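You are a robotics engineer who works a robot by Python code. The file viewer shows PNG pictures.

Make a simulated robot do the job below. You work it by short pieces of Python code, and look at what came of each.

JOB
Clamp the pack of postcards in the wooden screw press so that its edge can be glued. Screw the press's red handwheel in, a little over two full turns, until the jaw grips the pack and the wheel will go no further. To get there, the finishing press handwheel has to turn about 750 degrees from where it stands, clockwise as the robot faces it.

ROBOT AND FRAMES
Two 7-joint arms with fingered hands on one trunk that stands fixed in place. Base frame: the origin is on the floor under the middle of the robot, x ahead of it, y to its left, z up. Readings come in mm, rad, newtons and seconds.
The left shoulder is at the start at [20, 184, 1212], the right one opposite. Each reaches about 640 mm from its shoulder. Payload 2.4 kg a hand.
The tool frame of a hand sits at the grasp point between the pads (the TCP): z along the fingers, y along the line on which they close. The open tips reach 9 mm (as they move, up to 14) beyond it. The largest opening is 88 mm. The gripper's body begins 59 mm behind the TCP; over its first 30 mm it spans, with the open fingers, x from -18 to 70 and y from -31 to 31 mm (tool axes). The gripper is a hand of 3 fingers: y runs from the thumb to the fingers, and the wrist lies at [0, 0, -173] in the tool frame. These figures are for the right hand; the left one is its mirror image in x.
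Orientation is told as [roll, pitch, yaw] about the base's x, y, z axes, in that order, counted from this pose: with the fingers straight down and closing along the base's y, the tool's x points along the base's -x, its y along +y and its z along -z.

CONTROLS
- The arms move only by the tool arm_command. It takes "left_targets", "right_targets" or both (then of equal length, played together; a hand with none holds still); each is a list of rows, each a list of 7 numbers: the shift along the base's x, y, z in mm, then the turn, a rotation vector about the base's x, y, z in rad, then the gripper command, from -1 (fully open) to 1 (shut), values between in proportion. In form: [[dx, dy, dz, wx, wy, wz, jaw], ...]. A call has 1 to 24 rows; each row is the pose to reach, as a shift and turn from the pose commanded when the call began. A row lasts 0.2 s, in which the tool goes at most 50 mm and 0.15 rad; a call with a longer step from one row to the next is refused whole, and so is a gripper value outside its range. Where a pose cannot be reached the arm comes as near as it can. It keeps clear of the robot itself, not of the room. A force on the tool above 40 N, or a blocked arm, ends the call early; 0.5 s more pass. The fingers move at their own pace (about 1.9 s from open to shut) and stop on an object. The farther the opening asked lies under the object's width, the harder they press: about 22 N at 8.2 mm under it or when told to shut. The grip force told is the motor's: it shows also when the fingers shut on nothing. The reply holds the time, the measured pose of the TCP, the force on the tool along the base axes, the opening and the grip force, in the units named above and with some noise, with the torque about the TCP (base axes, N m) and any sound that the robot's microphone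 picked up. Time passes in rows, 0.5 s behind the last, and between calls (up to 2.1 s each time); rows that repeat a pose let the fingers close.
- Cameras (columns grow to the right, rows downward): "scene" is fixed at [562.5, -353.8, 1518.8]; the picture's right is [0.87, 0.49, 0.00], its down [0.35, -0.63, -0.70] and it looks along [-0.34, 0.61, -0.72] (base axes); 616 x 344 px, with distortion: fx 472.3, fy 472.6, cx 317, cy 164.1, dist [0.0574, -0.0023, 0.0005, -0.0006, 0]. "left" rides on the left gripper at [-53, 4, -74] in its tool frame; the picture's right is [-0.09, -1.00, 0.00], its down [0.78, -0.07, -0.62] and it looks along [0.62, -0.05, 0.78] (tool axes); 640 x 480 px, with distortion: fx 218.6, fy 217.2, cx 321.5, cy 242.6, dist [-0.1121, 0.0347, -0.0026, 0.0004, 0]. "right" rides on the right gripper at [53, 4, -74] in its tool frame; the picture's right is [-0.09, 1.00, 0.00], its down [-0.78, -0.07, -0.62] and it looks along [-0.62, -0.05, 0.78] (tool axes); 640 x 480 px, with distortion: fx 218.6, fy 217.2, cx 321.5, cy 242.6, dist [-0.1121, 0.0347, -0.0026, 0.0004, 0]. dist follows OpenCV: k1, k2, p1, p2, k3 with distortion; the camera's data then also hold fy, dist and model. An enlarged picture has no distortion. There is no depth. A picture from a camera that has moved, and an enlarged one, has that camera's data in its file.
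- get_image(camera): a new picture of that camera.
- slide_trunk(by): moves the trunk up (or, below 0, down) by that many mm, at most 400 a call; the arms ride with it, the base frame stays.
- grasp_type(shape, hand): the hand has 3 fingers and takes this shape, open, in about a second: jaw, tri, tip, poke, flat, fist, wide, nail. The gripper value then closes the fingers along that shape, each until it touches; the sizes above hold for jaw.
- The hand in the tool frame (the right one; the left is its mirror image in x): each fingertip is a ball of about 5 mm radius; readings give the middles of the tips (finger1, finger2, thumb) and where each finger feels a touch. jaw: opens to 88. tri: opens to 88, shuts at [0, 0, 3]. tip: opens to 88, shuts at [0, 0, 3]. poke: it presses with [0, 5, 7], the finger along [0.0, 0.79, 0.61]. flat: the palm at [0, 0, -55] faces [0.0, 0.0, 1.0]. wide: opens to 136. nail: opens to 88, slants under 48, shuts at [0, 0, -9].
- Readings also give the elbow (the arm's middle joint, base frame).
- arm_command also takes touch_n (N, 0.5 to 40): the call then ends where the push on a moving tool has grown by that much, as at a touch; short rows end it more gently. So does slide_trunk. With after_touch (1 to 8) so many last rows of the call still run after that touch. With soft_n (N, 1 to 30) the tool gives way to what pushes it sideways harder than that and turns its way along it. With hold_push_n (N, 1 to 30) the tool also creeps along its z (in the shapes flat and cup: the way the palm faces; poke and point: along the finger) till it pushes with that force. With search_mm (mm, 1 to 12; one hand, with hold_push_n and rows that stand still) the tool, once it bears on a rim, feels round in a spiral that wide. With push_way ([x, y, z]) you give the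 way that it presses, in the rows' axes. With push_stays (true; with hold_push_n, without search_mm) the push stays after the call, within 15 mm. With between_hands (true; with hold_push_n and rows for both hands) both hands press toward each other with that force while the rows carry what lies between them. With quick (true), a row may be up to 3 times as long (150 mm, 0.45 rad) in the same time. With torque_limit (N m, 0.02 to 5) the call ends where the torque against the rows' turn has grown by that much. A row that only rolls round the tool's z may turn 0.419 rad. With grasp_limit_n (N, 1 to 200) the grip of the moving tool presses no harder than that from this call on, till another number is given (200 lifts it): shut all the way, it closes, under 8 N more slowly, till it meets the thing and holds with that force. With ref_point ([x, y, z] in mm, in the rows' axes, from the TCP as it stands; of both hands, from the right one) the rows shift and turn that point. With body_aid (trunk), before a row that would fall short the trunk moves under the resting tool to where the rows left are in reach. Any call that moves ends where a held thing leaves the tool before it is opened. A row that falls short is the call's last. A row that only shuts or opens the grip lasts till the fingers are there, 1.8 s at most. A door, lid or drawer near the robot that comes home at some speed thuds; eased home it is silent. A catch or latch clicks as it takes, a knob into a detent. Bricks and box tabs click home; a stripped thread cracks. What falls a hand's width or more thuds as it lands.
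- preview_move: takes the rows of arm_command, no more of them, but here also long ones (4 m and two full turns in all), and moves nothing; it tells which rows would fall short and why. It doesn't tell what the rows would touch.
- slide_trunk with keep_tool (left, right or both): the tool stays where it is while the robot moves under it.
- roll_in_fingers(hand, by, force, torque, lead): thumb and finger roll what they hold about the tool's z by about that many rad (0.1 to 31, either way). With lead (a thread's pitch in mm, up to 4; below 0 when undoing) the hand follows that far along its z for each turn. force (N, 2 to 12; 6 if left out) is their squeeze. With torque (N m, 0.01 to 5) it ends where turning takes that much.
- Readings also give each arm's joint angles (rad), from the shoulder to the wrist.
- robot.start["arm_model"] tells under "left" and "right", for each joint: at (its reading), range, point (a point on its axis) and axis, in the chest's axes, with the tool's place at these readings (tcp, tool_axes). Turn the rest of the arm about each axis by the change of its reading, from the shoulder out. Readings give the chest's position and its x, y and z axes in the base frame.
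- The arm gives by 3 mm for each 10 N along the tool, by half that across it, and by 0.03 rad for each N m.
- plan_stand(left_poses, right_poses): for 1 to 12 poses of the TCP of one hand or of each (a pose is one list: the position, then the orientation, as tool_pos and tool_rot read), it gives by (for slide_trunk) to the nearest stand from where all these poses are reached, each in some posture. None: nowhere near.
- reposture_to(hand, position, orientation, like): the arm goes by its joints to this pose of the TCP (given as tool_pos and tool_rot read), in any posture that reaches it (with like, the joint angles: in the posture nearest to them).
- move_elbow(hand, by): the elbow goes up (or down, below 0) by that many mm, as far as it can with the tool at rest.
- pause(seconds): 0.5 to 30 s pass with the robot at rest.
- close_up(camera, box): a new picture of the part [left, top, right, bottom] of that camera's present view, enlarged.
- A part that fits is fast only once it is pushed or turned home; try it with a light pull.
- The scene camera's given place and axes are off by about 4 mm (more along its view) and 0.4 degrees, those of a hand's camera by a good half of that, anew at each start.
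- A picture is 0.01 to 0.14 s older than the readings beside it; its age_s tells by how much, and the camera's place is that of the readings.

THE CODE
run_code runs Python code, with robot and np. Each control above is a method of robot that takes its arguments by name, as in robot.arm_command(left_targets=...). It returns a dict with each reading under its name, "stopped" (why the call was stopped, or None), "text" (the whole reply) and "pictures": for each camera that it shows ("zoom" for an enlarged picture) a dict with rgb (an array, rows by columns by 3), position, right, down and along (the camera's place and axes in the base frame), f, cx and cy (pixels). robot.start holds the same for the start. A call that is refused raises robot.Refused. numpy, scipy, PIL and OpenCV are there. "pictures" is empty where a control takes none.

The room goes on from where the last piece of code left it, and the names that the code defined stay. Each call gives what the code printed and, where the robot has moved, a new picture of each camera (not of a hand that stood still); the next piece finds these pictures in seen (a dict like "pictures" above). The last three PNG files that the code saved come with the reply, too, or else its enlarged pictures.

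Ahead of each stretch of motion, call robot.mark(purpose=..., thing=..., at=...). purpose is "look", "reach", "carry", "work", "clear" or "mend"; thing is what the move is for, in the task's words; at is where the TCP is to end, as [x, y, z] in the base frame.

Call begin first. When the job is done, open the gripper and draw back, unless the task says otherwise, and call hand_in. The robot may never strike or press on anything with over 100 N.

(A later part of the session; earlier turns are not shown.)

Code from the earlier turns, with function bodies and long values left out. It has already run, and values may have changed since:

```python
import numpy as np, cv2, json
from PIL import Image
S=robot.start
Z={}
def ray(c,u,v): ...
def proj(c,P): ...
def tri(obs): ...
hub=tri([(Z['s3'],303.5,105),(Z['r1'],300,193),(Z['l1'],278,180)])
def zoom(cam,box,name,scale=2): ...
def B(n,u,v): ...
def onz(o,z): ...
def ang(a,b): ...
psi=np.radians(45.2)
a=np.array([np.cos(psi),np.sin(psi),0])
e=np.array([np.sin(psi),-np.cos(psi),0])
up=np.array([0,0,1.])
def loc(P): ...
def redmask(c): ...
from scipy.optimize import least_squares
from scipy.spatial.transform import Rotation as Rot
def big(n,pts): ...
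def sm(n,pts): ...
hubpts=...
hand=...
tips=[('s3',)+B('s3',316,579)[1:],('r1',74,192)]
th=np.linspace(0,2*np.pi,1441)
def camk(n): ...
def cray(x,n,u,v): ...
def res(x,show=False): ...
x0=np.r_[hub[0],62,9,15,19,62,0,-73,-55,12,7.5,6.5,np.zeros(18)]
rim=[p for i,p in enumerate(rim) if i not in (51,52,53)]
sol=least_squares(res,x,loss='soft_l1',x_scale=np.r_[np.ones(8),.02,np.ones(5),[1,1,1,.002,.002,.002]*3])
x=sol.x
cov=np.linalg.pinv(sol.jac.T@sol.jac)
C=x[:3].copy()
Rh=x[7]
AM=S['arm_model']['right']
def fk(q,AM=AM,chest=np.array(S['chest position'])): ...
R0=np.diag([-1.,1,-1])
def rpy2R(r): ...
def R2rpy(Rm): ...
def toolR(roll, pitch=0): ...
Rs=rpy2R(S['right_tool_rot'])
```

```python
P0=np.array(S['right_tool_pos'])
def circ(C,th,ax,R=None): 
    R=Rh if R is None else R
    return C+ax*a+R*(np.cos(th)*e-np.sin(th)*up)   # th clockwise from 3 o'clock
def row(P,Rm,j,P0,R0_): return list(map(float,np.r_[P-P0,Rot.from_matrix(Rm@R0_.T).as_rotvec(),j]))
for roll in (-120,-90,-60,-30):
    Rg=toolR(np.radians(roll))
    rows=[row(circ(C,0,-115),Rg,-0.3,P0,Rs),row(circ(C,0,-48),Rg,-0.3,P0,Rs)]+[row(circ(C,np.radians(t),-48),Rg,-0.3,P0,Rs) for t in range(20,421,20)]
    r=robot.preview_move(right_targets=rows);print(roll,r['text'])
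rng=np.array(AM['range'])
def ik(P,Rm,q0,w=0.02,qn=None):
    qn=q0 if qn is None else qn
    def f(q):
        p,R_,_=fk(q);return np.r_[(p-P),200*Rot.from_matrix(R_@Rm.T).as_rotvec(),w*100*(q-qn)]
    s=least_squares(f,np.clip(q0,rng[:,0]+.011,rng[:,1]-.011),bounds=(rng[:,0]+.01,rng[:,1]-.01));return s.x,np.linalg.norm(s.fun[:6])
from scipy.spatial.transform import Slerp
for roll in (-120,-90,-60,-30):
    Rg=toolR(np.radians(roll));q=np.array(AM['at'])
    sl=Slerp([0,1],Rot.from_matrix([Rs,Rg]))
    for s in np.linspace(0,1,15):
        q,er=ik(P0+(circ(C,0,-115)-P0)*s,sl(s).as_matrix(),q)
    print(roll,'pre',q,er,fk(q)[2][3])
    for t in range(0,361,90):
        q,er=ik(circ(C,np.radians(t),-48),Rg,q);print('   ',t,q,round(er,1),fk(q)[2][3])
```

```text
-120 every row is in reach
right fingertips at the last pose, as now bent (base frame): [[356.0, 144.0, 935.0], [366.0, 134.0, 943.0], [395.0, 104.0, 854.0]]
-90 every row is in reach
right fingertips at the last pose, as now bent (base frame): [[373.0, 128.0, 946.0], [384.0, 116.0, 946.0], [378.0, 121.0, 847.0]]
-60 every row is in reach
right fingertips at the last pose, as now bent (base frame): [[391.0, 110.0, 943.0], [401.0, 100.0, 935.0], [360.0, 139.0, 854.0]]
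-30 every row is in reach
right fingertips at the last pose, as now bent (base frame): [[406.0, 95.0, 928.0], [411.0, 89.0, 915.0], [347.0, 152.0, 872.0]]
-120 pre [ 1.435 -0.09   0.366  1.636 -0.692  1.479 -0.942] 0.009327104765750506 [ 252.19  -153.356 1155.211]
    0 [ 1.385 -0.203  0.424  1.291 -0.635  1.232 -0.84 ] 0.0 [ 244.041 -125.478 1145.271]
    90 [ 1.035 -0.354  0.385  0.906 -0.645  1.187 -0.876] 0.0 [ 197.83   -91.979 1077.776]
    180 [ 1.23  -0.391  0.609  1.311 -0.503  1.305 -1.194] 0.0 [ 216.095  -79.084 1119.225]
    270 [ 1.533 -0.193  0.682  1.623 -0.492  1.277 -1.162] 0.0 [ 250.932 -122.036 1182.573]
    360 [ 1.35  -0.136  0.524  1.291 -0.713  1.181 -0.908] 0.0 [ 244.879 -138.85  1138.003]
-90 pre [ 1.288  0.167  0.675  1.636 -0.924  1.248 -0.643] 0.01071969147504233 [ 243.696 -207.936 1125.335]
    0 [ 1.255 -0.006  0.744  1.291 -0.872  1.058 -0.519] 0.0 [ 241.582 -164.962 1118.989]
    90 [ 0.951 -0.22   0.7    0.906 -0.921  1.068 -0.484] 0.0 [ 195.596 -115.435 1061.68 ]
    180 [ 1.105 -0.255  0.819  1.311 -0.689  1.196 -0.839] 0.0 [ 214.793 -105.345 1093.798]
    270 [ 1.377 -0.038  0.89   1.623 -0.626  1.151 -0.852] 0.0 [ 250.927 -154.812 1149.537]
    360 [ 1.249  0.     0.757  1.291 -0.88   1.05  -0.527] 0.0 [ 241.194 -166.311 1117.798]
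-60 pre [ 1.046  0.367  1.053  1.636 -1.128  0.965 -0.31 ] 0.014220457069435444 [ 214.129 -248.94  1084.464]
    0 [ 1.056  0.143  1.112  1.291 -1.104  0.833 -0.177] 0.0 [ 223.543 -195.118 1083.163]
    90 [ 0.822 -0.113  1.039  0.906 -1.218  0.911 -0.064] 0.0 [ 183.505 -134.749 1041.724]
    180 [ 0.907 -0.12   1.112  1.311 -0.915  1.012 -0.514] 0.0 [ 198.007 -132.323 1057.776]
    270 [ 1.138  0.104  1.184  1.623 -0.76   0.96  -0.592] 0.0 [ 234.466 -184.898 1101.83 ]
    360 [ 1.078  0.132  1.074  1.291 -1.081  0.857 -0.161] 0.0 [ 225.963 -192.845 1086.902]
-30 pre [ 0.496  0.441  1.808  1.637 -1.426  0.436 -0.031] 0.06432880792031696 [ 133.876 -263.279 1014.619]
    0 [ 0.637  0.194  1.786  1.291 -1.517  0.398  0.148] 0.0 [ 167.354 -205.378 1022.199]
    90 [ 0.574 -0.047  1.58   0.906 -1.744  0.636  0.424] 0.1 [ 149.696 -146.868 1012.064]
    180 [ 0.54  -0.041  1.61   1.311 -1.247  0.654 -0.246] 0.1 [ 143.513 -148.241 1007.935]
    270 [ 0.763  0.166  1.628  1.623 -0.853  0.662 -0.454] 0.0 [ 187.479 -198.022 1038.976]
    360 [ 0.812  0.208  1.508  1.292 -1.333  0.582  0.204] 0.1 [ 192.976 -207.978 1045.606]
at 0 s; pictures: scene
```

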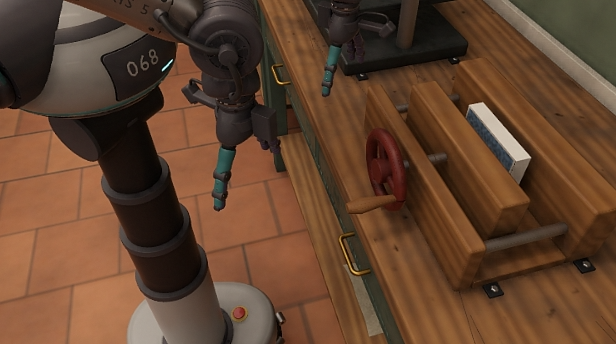

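```python
Rg=toolR(np.radians(-60))
cmdP=P0.copy();cmdR=Rs.copy()
def jaw(w): return float(np.clip(1-2*w/88,-1,1))
def show(r):
    print('stopped:',r['stopped'])
    print('\n'.join(l for l in r['text'].split('\n') if not l.startswith('left_') and not l.startswith('chest axes')))
def go(poses,**kw):
    global cmdP,cmdR
    rows=[row(P,Rm,j,cmdP,cmdR) for P,Rm,j in poses]
    r=robot.arm_command(right_targets=rows,**kw)
    if r['stopped'] is None: cmdP,cmdR=poses[-1][0].copy(),poses[-1][1].copy()
    else: cmdP,cmdR=np.array(r['right_tool_pos']),rpy2R(r['right_tool_rot'])
    return r
pre=circ(C,0,-105)
ctrl=pre-55*a+np.array([0,0,15.])
sl=Slerp([0,1],Rot.from_matrix([Rs,Rg]))
N=20;tt=np.arange(1,N+1)/N
def trap(t,r=0.25):
    v=1/(1-r);return np.where(t<r,v*t*t/(2*r),np.where(t>1-r,1-v*(1-t)**2/(2*r),v*(t-r/2)))
ss=trap(tt)
poses=[((1-s)**2*P0+2*s*(1-s)*ctrl+s*s*pre,sl(min(1,s)).as_matrix(),jaw(88-36*s)) for s in ss]
rows=[row(P,Rm,j,cmdP,cmdR) for P,Rm,j in poses]
print(np.abs(np.linalg.norm(np.diff(np.array(rows)[:,3:6],axis=0),axis=1)).max())
pv=robot.preview_move(right_targets=rows);print(pv['text'])
if pv['text'].startswith('every row'):
    robot.mark(purpose='reach',thing="crank handle of the press's red handwheel",at=circ(C,0,-48).tolist())
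    r=go(poses);show(r);print(pre,R2rpy(Rg))
```

```text
0.12987928323135733
every row is in reach
right fingertips at the last pose, as now bent (base frame): [[373.0, 47.0, 997.0], [382.0, 38.0, 989.0], [342.0, 77.0, 907.0]]
stopped: None
time_s: 4.4
right_tool_pos: [357.5, 56.2, 950.4]
right_tool_rot: [1.569, 0.521, -0.783]
right_force: [0.0, 0.0, -0.5]
right_wrist_torque: [0.01, 0.02, 0.02]
right_opening: 52.5
right_gripper_force: 0.0
right_shape: jaw
right_fingertips: [[8.4, 30.8, 4.1], [-8.1, 30.8, 4.0], [0.2, -32.1, 2.8]]
right_joint angles: [1.028, 0.349, 1.1, 1.599, -1.126, 0.922, -0.319]
right_elbow: [213.1, -244.5, 1082.3]
right joints allow a turn about the tool's z of: [3.491, -3.316]
trunk travel left (down, up): [-425.0, 405.0]
chest position: [0.5, 0.1, 1211.3]
[357.631  56.857 949.244] [ 1.571  0.524 -0.782]
at 4 s; pictures: scene, right
```

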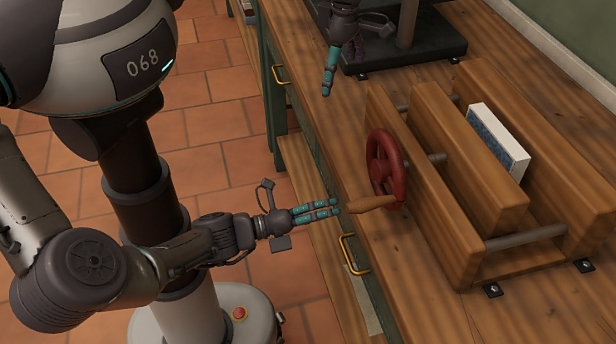

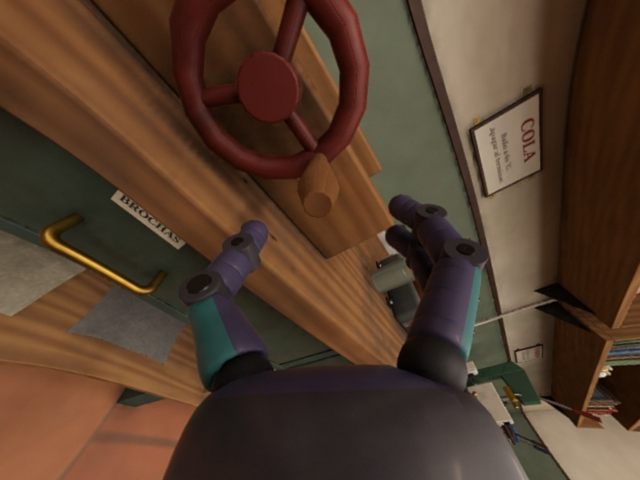

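```python
zoom('right',[150,0,400,230],'q1');zoom('right',[270,130,370,230],'q2')
def overlay(c,x,name,scale=2):
    C=x[:3];R,r,off,rh,Rh_,phi,tipa,wa,rw,rt,rb=x[3:14]
    im=cv2.resize(c['rgb'],None,fx=scale,fy=scale,interpolation=cv2.INTER_CUBIC).copy()
    t=np.linspace(0,2*np.pi,90);ring=np.outer(np.cos(t),e)+np.outer(np.sin(t),up)
    H=C+Rh_*(np.cos(phi)*e+np.sin(phi)*up)
    for P in (C+rh*ring,C+off*a+(R+r)*ring,C+off*a+(R-r)*ring,H+tipa*a+rt*ring,H+wa*a+rw*ring):
        for u,v in proj(c,P): cv2.circle(im,(int(round((u+.5)*scale-.5)),int(round((v+.5)*scale-.5))),1,(0,255,0),-1)
    Image.fromarray(im).save(name)
overlay(Z['q1'],x,'ov.png')
```

```text
at 4 s; pictures: big_q1.png, big_q2.png, ov.png
```

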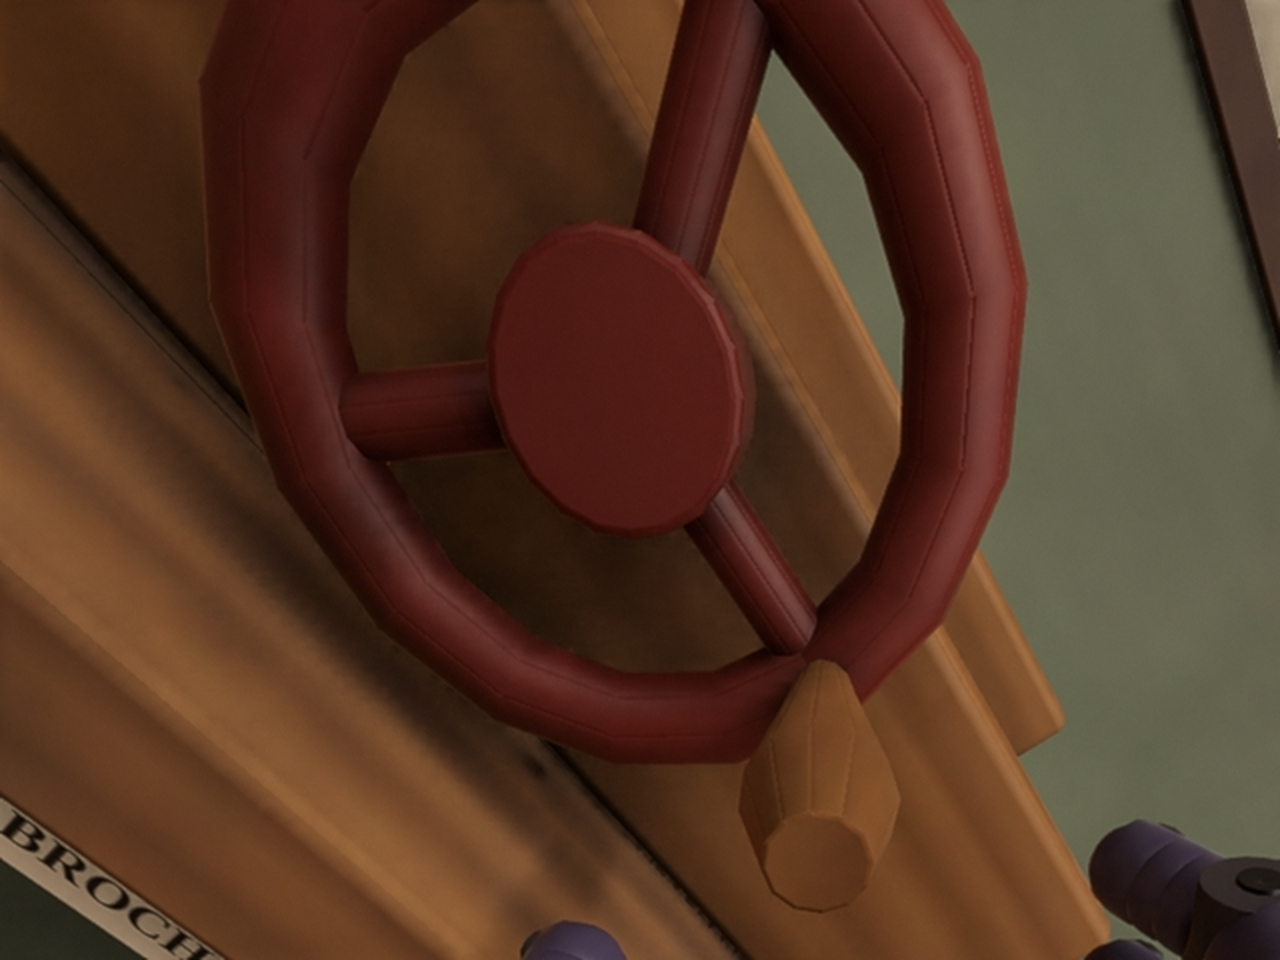

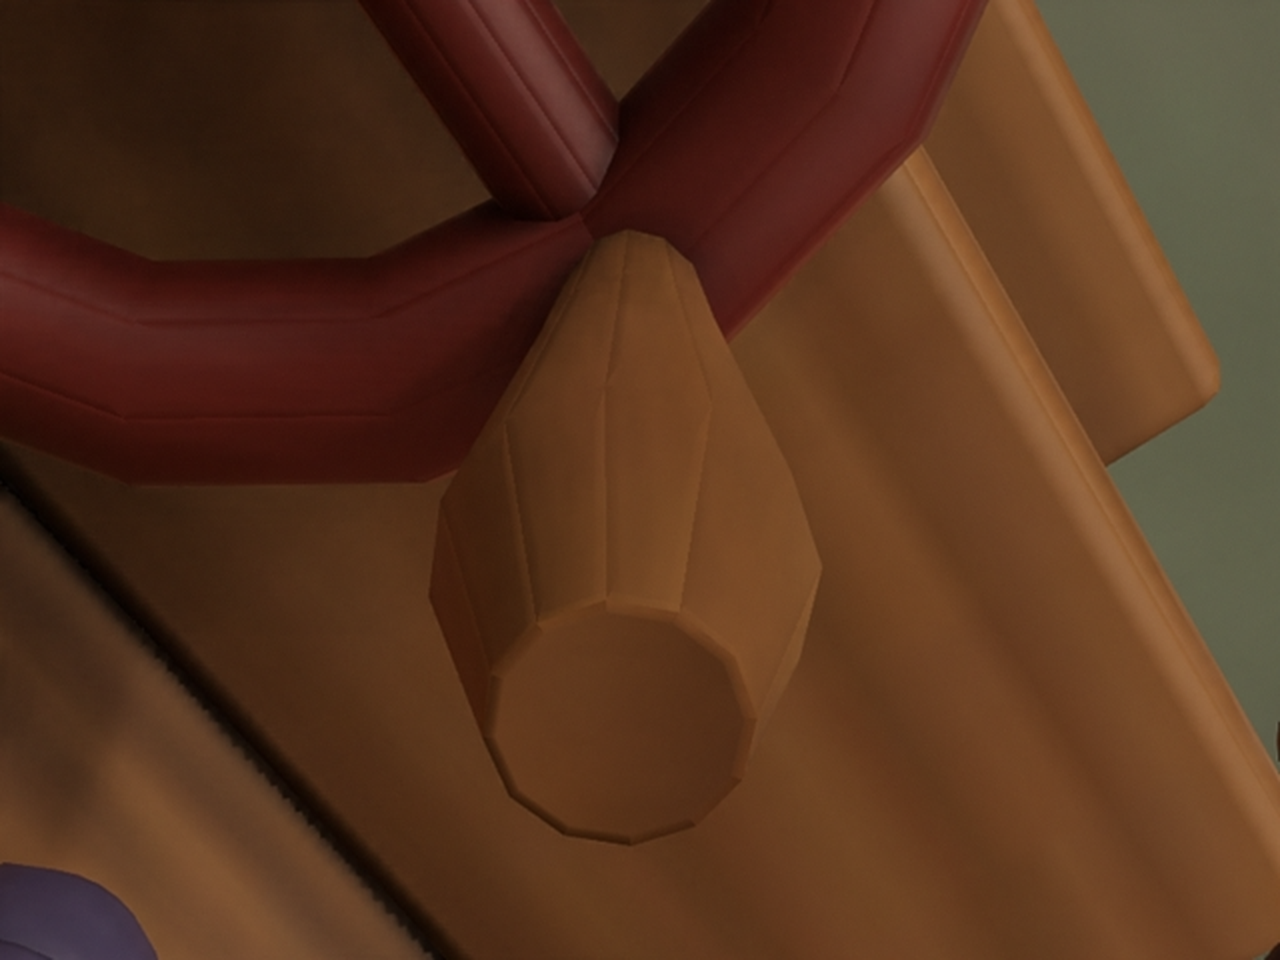

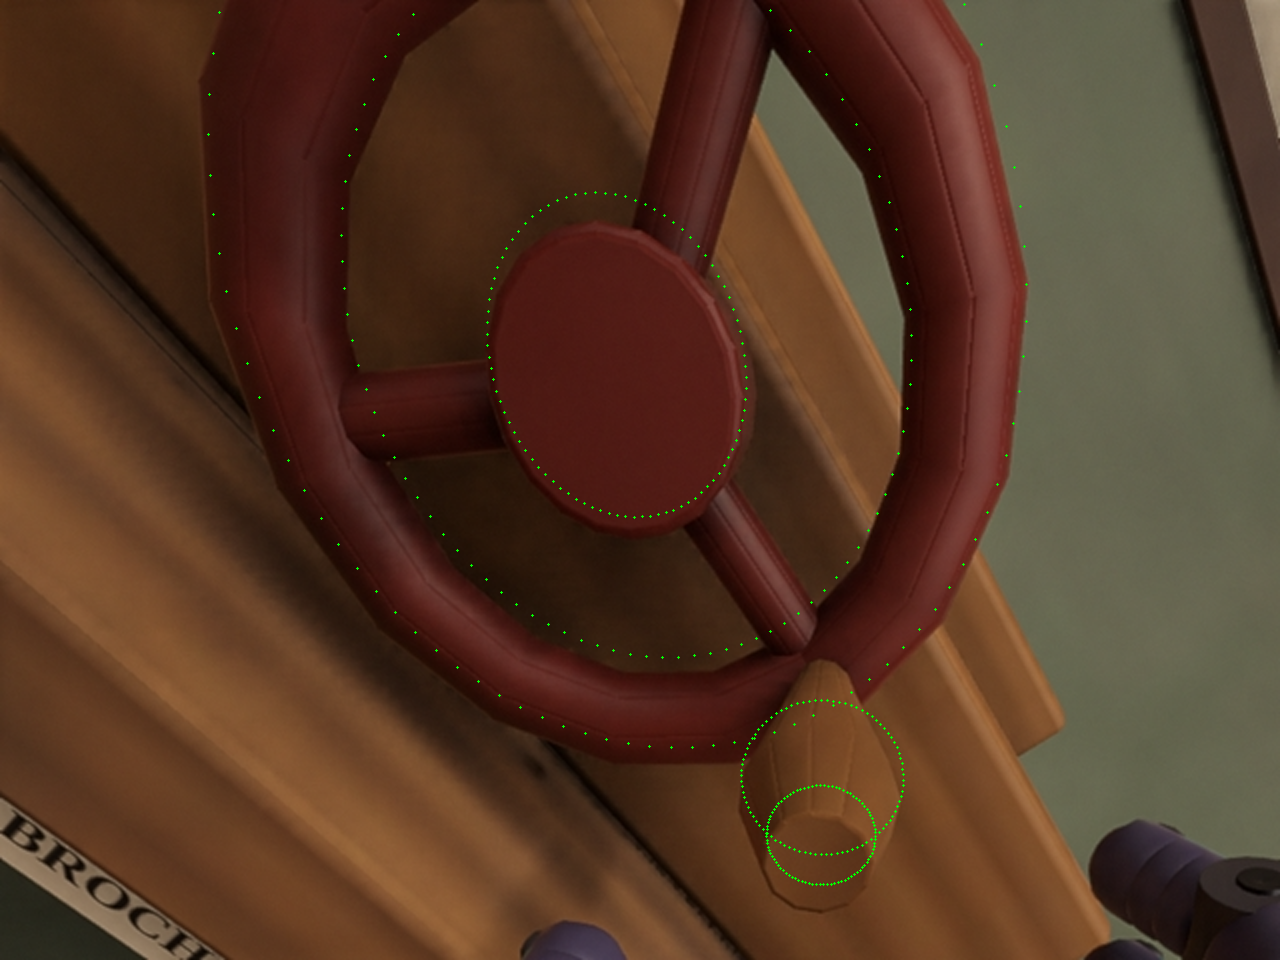

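```python
rim2=rim+big('q1',[(200,80),(210,297),(277,483),(380,625),(497,717),(620,762),(735,763),(943,627),(1009,472),(1027,283),(979,62),(405,56),(351,180),(346,320),(443,546),(530,632),(630,672),(720,670),(862,560),(901,455),(905,317),(862,175),(775,55)])
hub2=hubpts+big('q1',[(597,222),(545,238),(497,305),(488,365),(503,428),(553,502),(640,537),(690,520),(740,450),(744,390),(714,295),(650,232)])
hand2=hand+big('q2',[(429,597),(821,567),(485,737),(756,722),(545,320),(735,355)])
tips2=tips+[('q2',)+B('q2',620,722)[1:]]
def camk(n): return {'s':0,'r':1,'l':2,'q':1}[n[0]]
def cray(x,n,u,v):
    k=camk(n);c=Z[n];o,d=ray(c,u,v);q=x[14+6*k:20+6*k]
    M=np.stack([c['right'],c['down'],c['along']],1)
    return o+M@q[:3],Rot.from_rotvec(M@q[3:]).apply(d)
rim,hubpts,hand,tips=rim2,hub2,hand2,tips2
x1=x.copy();x1[14:]=0
sol=least_squares(res,x1,loss='soft_l1',x_scale=np.r_[np.ones(8),.02,np.ones(5),[1,1,1,.002,.002,.002]*3])
x=sol.x;print(x[:14]);print(x[14:].reshape(3,6)*[1,1,1,57.3,57.3,57.3])
cov=np.linalg.pinv(sol.jac.T@sol.jac);print(np.sqrt(np.diag(cov))[:14]);print(res(x).round(1))
print('shift',(x[:3]-C)@a,(x[:3]-C)@e,(x[:3]-C)@up)
```

```text
[385.941 172.864 945.744  61.452  10.296  15.185  21.602  61.536  -0.003
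 -72.558 -54.557  12.87    7.676   5.754]
[[-1.123 -0.364  2.598  0.205  0.231 -0.07 ]
 [-2.705 -0.5   -0.96   0.11   0.088 -0.093]
 [ 1.239 -2.033  5.653  0.066  0.022 -0.076]]
[1.491 0.852 1.257 0.361 0.106 0.221 0.205 0.457 0.006 0.551 1.066 0.192
 0.162 0.249]
[ 0.5  0.2 -0.7 -0.1 -0.3 -0.5 -0.3 -0.7 -1.  -1.  -0.  -0.3 -1.9 -2.
 -0.3 -0.6  0.5  2.2  0.6  1.  -1.6  0.1  2.7 -1.8 -0.   0.1  0.6 -0.3
  0.6 -0.3  0.2  0.9  1.2 -0.4 -0.1  1.4 -0.2 -0.4 -0.6 -0.2 -0.3 -1.1
  1.2 -0.4 -0.7  1.2  0.5  0.2  1.   0.1  0.   0.7 -0.3  0.4 -0.5  0.4
  0.6  0.5 -0.2 -0.5 -0.5  0.1  1.8  0.6  0.5  0.3 -0.4 -0.8 -0.9  0.6
 -0.8 -0.6 -0.6 -0.2  0.3  0.6  1.2  1.6  0.6 -0.4  1.8  1.9 -0.8 -0.6
  1.7  2.3 -0.8  0.5 -0.6 -0.9 -0.5  0.2  0.9 -0.   0.2  0.6  0.6  0.3
 -0.2 -0.5 -0.7 -0.2 -0.5 -0.4 -0.2 -0.3  0.5  0.2  0.4  0.6 -0.5  0.
  0.6  0.4  0.2  0.5  0.2 -0.3 -0.8  0.2  0.1 -0.7 -0.2  0.3 -0.6 -0.2
 -0.4 -1.2 -2.6 -1.5  0.2  0.2  3.8  0.6  0.1  0.2  0.9  1.   0.6 -0.3
 -0.4  0.4 -0.2  0.1  0.2 -0.7 -0.2 -0.4 -0.1  1.   0.8  0.9 -0.3 -1.7
 -0.3 -0.6  0.7  0.6 -0.6  0.8 -1.3  3.6  0.4  0.1 -0.5]
shift -2.7369608536784225 0.04033640062784698 -3.500071233064773
at 4 s; pictures: none, as the robot has not moved
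```

```python
C=x[:3].copy();Rh=float(x[7]);AX=-45.
cmdP=cmdP+(np.array(r['right_tool_pos'])-cmdP)*0.5
G=circ(C,0,AX)
p0=cmdP.copy();d=G-p0;dl=d-(d@a)*a
poses=[]
for s in trap(np.arange(1,7)/6,0.3):
    poses.append((p0+(d@a)*a*s+dl*min(1,2*s),Rg,jaw(52-10*s)))
poses.append((G,Rg,1.0));poses.append((G,Rg,1.0))
robot.mark(purpose='reach',thing="crank handle of the press's red handwheel",at=G.tolist())
r=go(poses);show(r);print(G)
```

```text
stopped: None
time_s: 7.8
right_tool_pos: [397.7, 100.0, 944.1]
right_tool_rot: [1.568, 0.521, -0.783]
right_force: [0.3, 1.0, -0.5]
right_mean force: [-0.02, 0.56, 0.16]
right_wrist_torque: [0.01, -0.03, -0.03]
right_opening: 17.0
right_gripper_force: 15.8
right_shape: jaw
right_fingertips: [[7.6, 11.5, 2.9], [-7.7, 12.4, 2.5], [0.1, -15.0, 2.5]]
right_touch: [[5.7, 8.9, 3.0], [-6.2, 9.6, 3.0], [0.2, -12.6, 1.6]]
right_joint angles: [1.016, 0.145, 1.162, 1.267, -1.145, 0.796, -0.188]
right_elbow: [218.3, -195.0, 1077.6]
right joints allow a turn about the tool's z of: [3.316, -3.316]
trunk travel left (down, up): [-425.0, 405.0]
chest position: [0.7, 0.4, 1211.5]
[397.896  97.573 945.744]
at 8 s; pictures: scene, right
```

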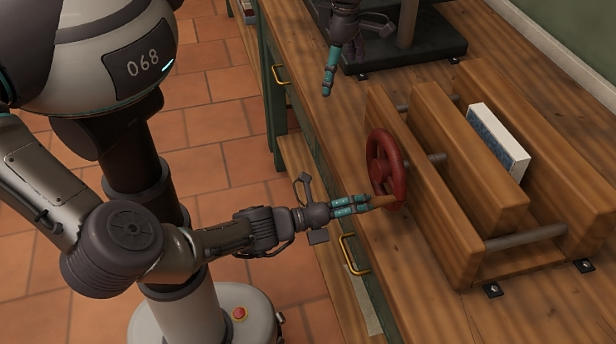

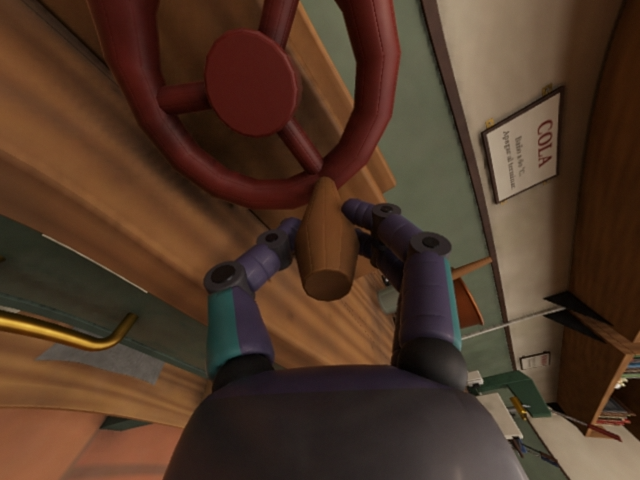

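```python
g=robot.get_image(camera='right');print(g.keys());print(g['text'])
zoom('right',[90,0,420,310],'q3')
def corr(c):
    c=dict(c);q=x[20:26];M=np.stack([c['right'],c['down'],c['along']],1);Rr=Rot.from_rotvec(M@q[3:])
    c['position']=c['position']+M@q[:3]
    for k in('right','down','along'): c[k]=Rr.apply(c[k])
    return c
overlay(corr(Z['q3']),x,'ov.png')
for k in range(4):
    c=robot.get_image(camera='right')['pictures']['right'];print(c['position'],c['along'])
print(fk(r['right_joint angles'],chest=np.array(r['chest position']))[0])
```

```text
dict_keys(['stopped', 'text', 'taken', 'pictures'])
taken
[316.3  77.7 976.5] [ 0.913  0.196 -0.357]
[316.3  77.7 976.5] [ 0.913  0.196 -0.357]
[316.3  77.7 976.5] [ 0.913  0.196 -0.357]
[316.3  77.7 976.5] [ 0.913  0.196 -0.357]
[397.885  99.358 945.565]
at 8 s; pictures: big_q3.png, ov.png
```

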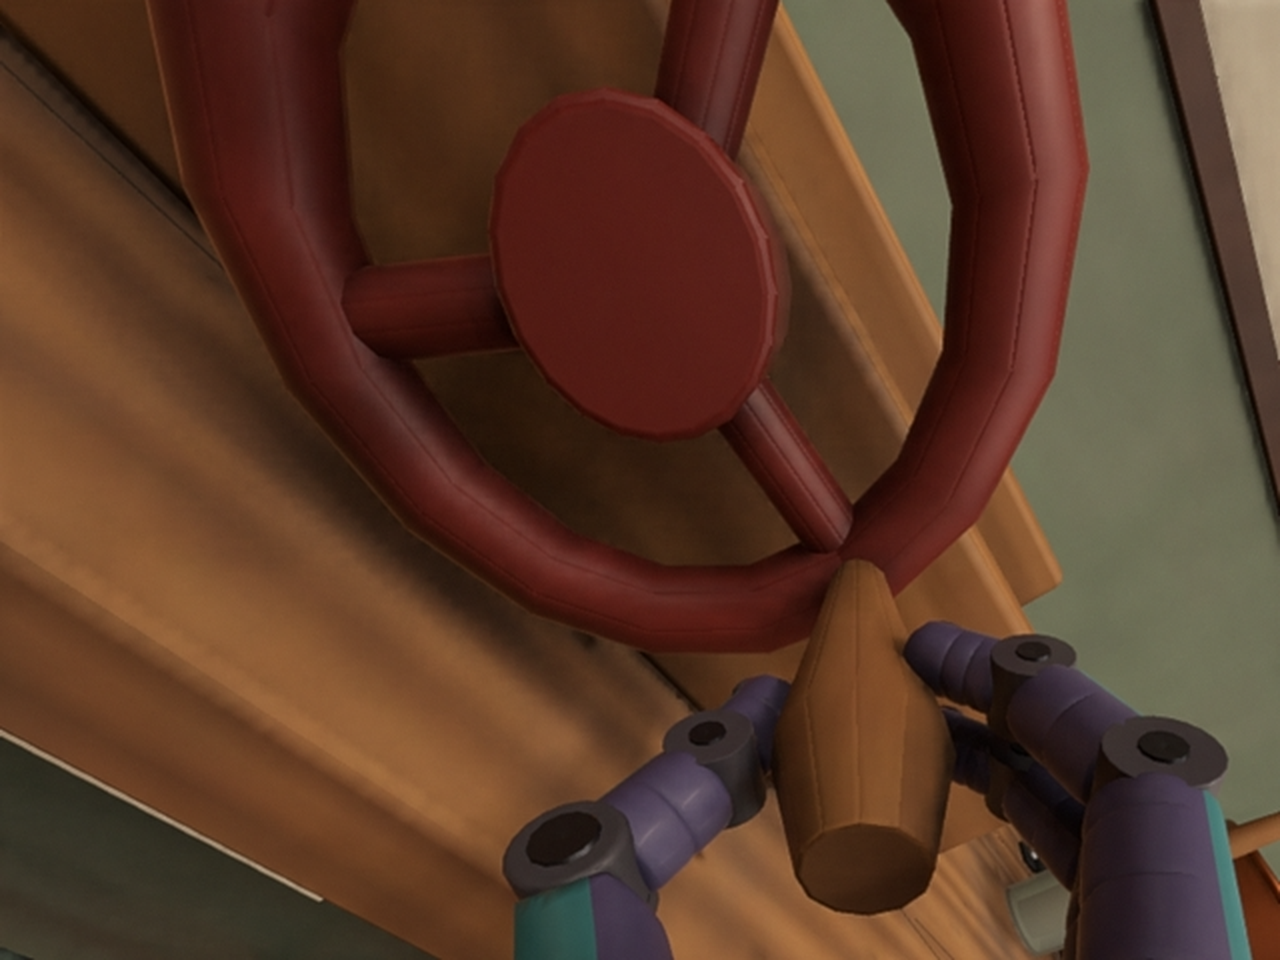

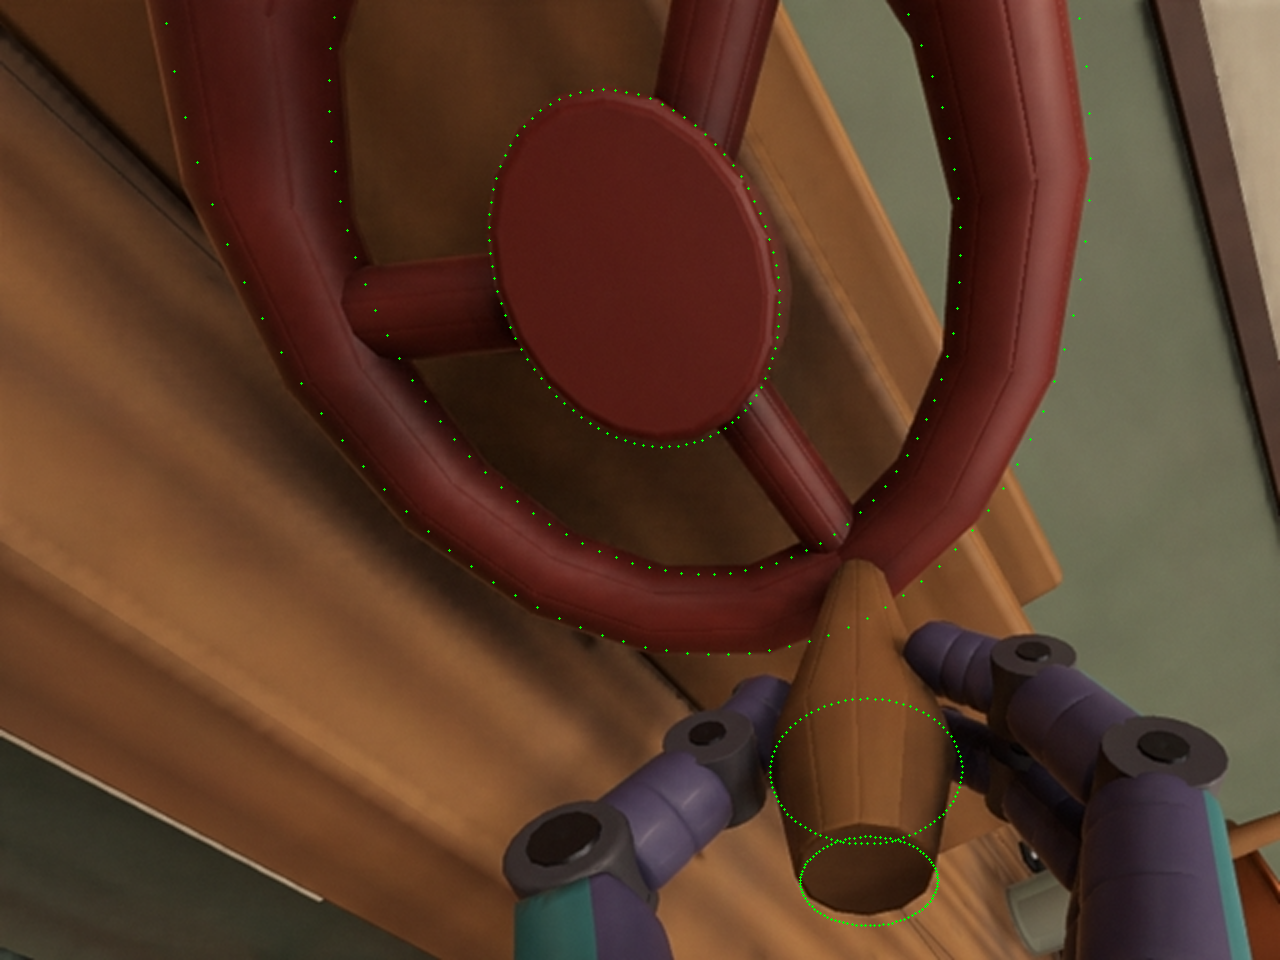

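```python
TH=0.
def crank(th1,n,ax1=None,r0=0.2,r1=0.2,**kw):
    global TH,AX
    ax1=AX if ax1 is None else ax1
    t=np.linspace(0,1,2001);v=np.minimum(1,np.minimum(t/max(r0,1e-6),(1-t)/max(r1,1e-6)));s=np.cumsum(v);s/=s[-1]
    ss=np.interp(np.arange(1,n+1)/n,t,s)
    poses=[(circ(C,np.radians(TH+(th1-TH)*q),AX+(ax1-AX)*q),Rg,1.0) for q in ss]
    r=go(poses,**kw)
    if r['stopped'] is None: TH,AX=th1,ax1
    return r
def rep(r):
    show(r)
    P=np.array(r['right_tool_pos'])-C;t=np.arctan2(-P@up,P@e)
    er=np.cos(t)*e-np.sin(t)*up;et=-np.sin(t)*e-np.cos(t)*up
    F=np.array(r.get('right_mean force',r['right_force']))
    print('tcp angle %.1f radius %.1f axial %.1f | F rad %.1f tan %.1f ax %.1f | Tz %.2f'%(np.degrees(t)%360,P@er,P@a,F@er,F@et,F@a,np.array(r['right_wrist_torque'])@a))
robot.mark(purpose='work',thing="press's red handwheel",at=circ(C,np.radians(120),AX).tolist())
r=crank(120,12);rep(r)
```

```text
stopped: stopped in row 12 (right hand): the held thing left the tool; the commanded pose is now the measured one
time_s: 10.5
right_tool_pos: [340.6, 154.9, 886.9]
right_tool_rot: [1.567, 0.523, -0.782]
right_force: [-0.6, -0.9, -0.4]
right_wrist_torque: [0.01, -0.01, 0.02]
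right_opening: 0.3
right_gripper_force: 21.4
right_shape: jaw
right_fingertips: [[8.3, -5.5, -3.6], [-7.8, -6.3, -4.0], [0.1, 7.1, -5.4]]
right_joint angles: [0.778, -0.143, 1.082, 0.899, -1.23, 0.899, -0.124]
right_elbow: [175.8, -127.0, 1035.6]
right joints allow a turn about the tool's z of: [3.142, -3.142]
trunk travel left (down, up): [-425.0, 405.0]
chest position: [0.6, 0.1, 1211.6]
stopped in row 12 (right hand): the held thing left the tool; the commanded pose is now the measured one
tcp angle 108.3 radius 62.0 axial -44.7 | F rad 0.3 tan -0.3 ax -1.1 | Tz -0.00
at 11 s; pictures: scene, right
```

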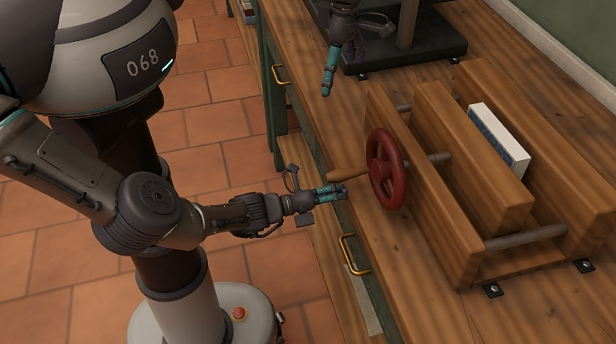

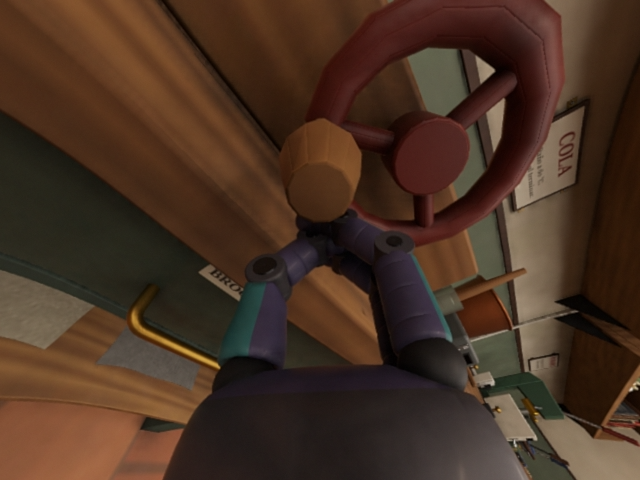

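```python
zoom('right',[250,0,580,260],'q4');zoom('right',[260,105,380,235],'q5');zoom('scene',[305,115,455,225],'s6');
```

```text
at 14 s; pictures: big_q4.png, big_q5.png, big_s6.png
```

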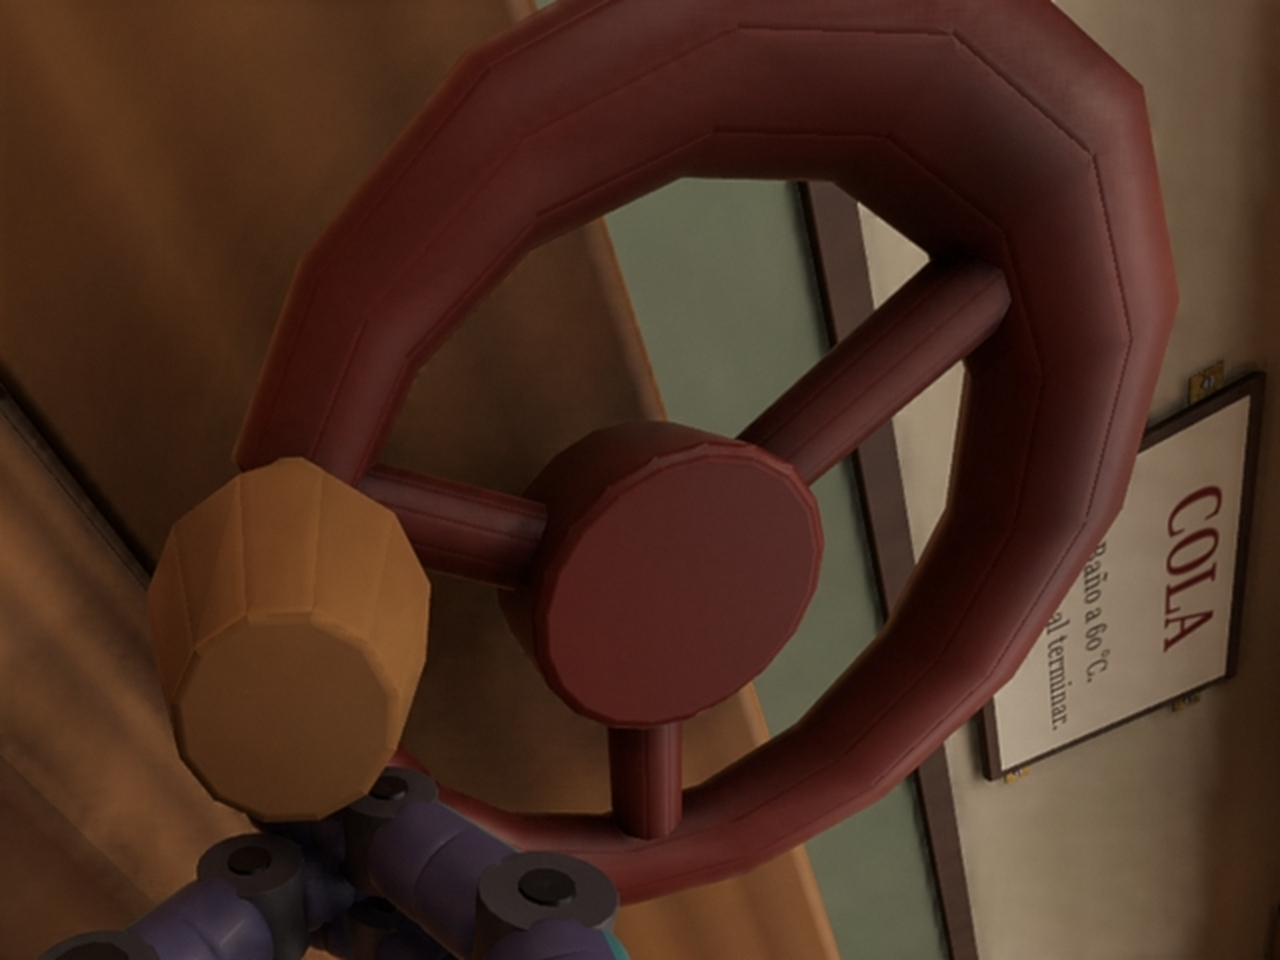

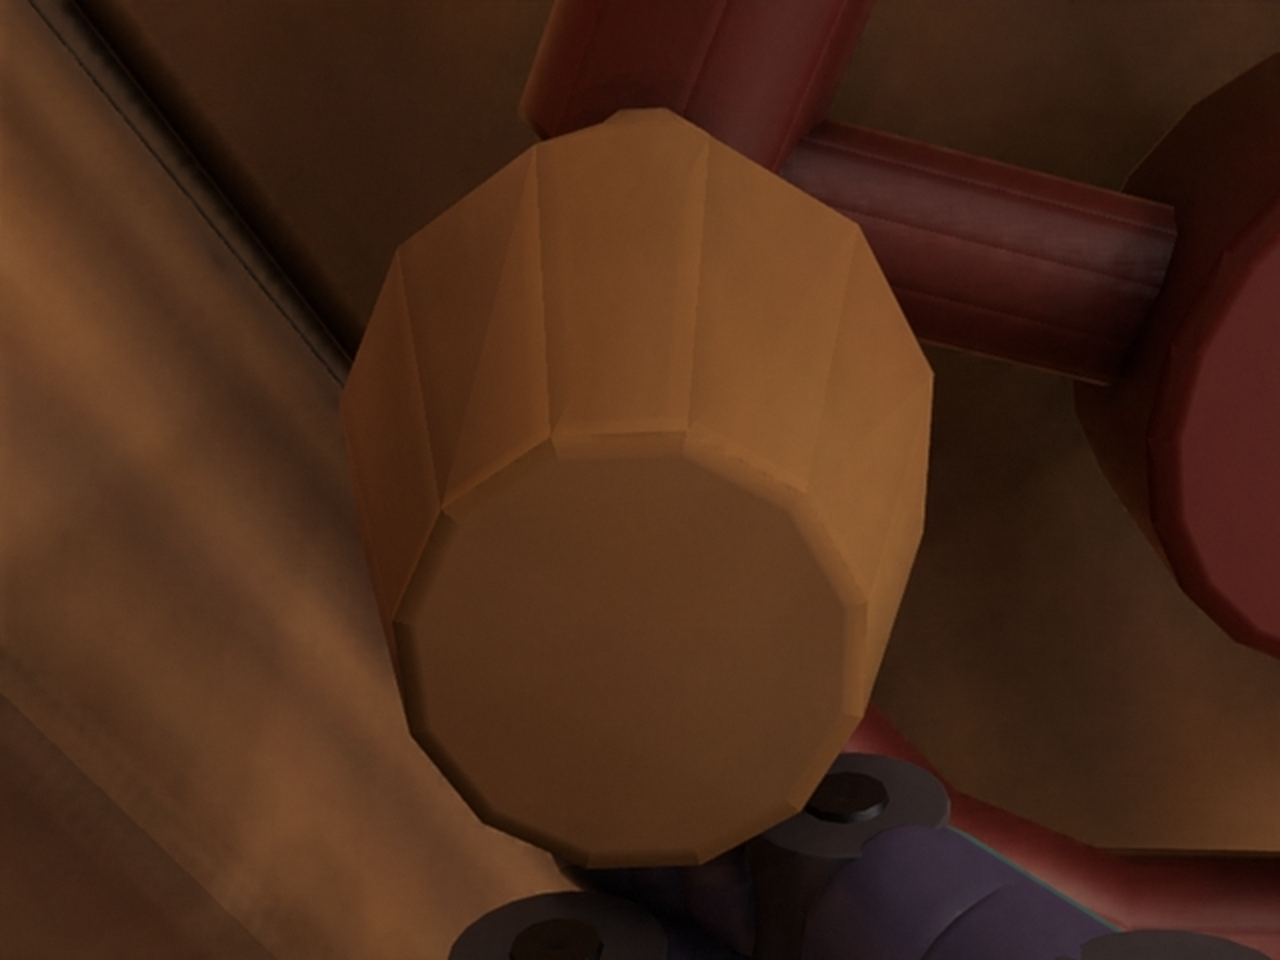

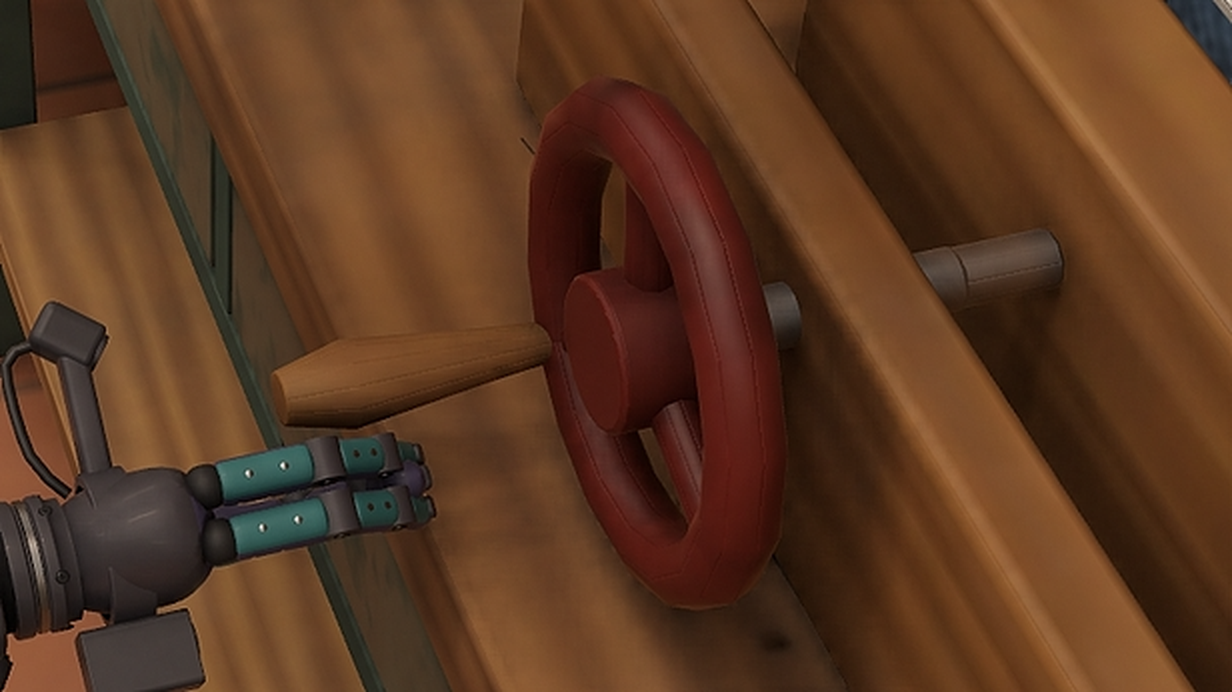

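```python
def onplane(o,ax,fix=True):
    c=corr(o[0]) if fix else o[0]
    p,d=ray(c,o[1],o[2]);P=p+d*((C+ax*a-p)@a)/(d@a)-C
    return np.array([P@e,P@up])
def cw(p): return np.degrees(np.arctan2(-p[1],p[0]))%360
def facets(n,pts,ax=-72.):
    Q=np.array([onplane(B(n,*p),ax) for p in pts]);m=Q.mean(0)
    an=np.array([cw(q-m) for q in Q]);ph=np.degrees(np.angle(np.exp(1j*np.radians(an*12)).mean()))/12
    print(n,'centre',m,'angle %.1f radius %.1f'%(cw(m),np.linalg.norm(m)),'r',np.linalg.norm(Q-m,axis=1).mean().round(2),'phase %.1f'%(ph%30),'rel wheel %.1f'%((ph-cw(m))%30))
facets('q2',[(607,597),(682,610),(740,655),(756,720),(742,781),(695,825),(630,845),(563,834),(509,797),(485,737),(493,673),(537,622)])
facets('q5',[(551,436),(688,430),(806,492),(866,601),(866,714),(804,810),(700,864),(586,867),(482,823),(410,735),(394,620),(441,507)])
def scorr(c):
    c=dict(c);q=x[14:20];M=np.stack([c['right'],c['down'],c['along']],1);Rr=Rot.from_rotvec(M@q[3:])
    c['position']=c['position']+M@q[:3]
    for k in('right','down','along'): c[k]=Rr.apply(c[k])
    return c
def onaxis(o):
    p,d=ray(scorr(o[0]),o[1],o[2]);A=np.stack([a,-d],1);s=np.linalg.lstsq(A,p-C,rcond=None)[0];return s[0].round(1)
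print('hub face',onaxis(B('s3',607,210)),onaxis(B('s5',305,557)),onaxis(B('s6',596,354)))
print('screw at jaw',onaxis(B('s5',629,492)),onaxis(B('s6',1062,256)))
print('screw step',onaxis(B('s5',578,500)),onaxis(B('s6',966,275)))
print('screw at cheek',onaxis(B('s5',455,530)),onaxis(B('s6',800,313)))
```

```text
q2 centre [61.755 -0.466] angle 0.4 radius 61.8 r 8.06 phase 0.5 rel wheel 0.0
q5 centre [-46.3  -42.73] angle 137.3 radius 63.0 r 7.79 phase 16.9 rel wheel 29.6
hub face 0.1 0.5 0.3
screw at jaw 129.2 136.7
screw step 108.6 107.9
screw at cheek 58.8 58.8
at 14 s; pictures: none, as the robot has not moved
```

```python
rl=r
def RR(rho): return toolR(np.radians(rho))
RHO=-60.
def prow(P,rho,j): 
    Rm=RR(rho);base=Rot.from_rotvec(a*np.radians(rho-RHO))
    small=Rot.from_matrix(RR(RHO)@cmdR.T)
    v=(base*small).as_rotvec()
    return list(map(float,np.r_[P-cmdP,v,j]))
def pv_stroke(th0,th1,rho0):
    rows=[prow(circ(C,np.radians(th0),AX),RHO+(rho0-RHO)*s,0) for s in (1/3,2/3,1)]
    for t in np.linspace(th0,th1,22)[1:]: rows.append(prow(circ(C,np.radians(t),AX),rho0+t-th0,0))
    return robot.preview_move(right_targets=rows)['text']
for args in [(137,440,-185),(137,440,-200),(137,450,-180),(435,765,-210),(435,765,-225),(445,770,-200)]:
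    print(args,pv_stroke(*args))
q=np.array(rl['right_joint angles'])
for t,rho in [(137,-60),(137,-185),(440,118),(440,-205),(755,110)]:
    q0=q.copy();q0[6]=np.clip(-0.15+np.radians(rho+60),-2.9,2.9)
    qq,er=ik(circ(C,np.radians(t),AX),RR(-60),q);qq[6]+=np.radians(rho+60);print(t,rho,qq,round(er,2))
```

```text
(137, 440, -185) every row is in reach
right fingertips at the last pose, as now bent (base frame): [[369.0, 128.0, 885.0], [359.0, 137.0, 893.0], [360.0, 133.0, 883.0]]
(137, 440, -200) every row is in reach
right fingertips at the last pose, as now bent (base frame): [[369.0, 128.0, 887.0], [358.0, 138.0, 891.0], [361.0, 133.0, 882.0]]
(137, 450, -180) right hand would fall short: row 24 (row 24: joint 3, 7 at its end (1 is at the shoulder); short by 6.0 mm and 2.217 rad; another posture of the arm reaches the last pose; with body_aid the robot looks for a place from which the rows are in reach)
right fingertips at the last pose, as now bent (base frame): [[361.0, 136.0, 882.0], [352.0, 144.0, 893.0], [352.0, 141.0, 882.0]]
(435, 765, -210) every row is in reach
right fingertips at the last pose, as now bent (base frame): [[393.0, 105.0, 902.0], [382.0, 114.0, 910.0], [383.0, 110.0, 900.0]]
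(435, 765, -225) every row is in reach
right fingertips at the last pose, as now bent (base frame): [[393.0, 105.0, 904.0], [381.0, 115.0, 908.0], [384.0, 110.0, 900.0]]
(445, 770, -200) every row is in reach
right fingertips at the last pose, as now bent (base frame): [[390.0, 108.0, 898.0], [380.0, 117.0, 907.0], [380.0, 113.0, 897.0]]
137 -60 [ 0.78  -0.146  1.117  1.027 -1.146  0.923 -0.289] 0.02
137 -185 [ 0.78  -0.146  1.117  1.027 -1.146  0.923 -2.471] 0.02
440 118 [ 0.815 -0.098  1.063  0.875 -1.272  0.888  3.088] 0.01
440 -205 [ 0.815 -0.098  1.063  0.875 -1.272  0.888 -2.55 ] 0.01
755 110 [ 0.933  0.041  1.093  1.053 -1.244  0.847  2.93 ] 0.01
at 17 s; pictures: scene
```

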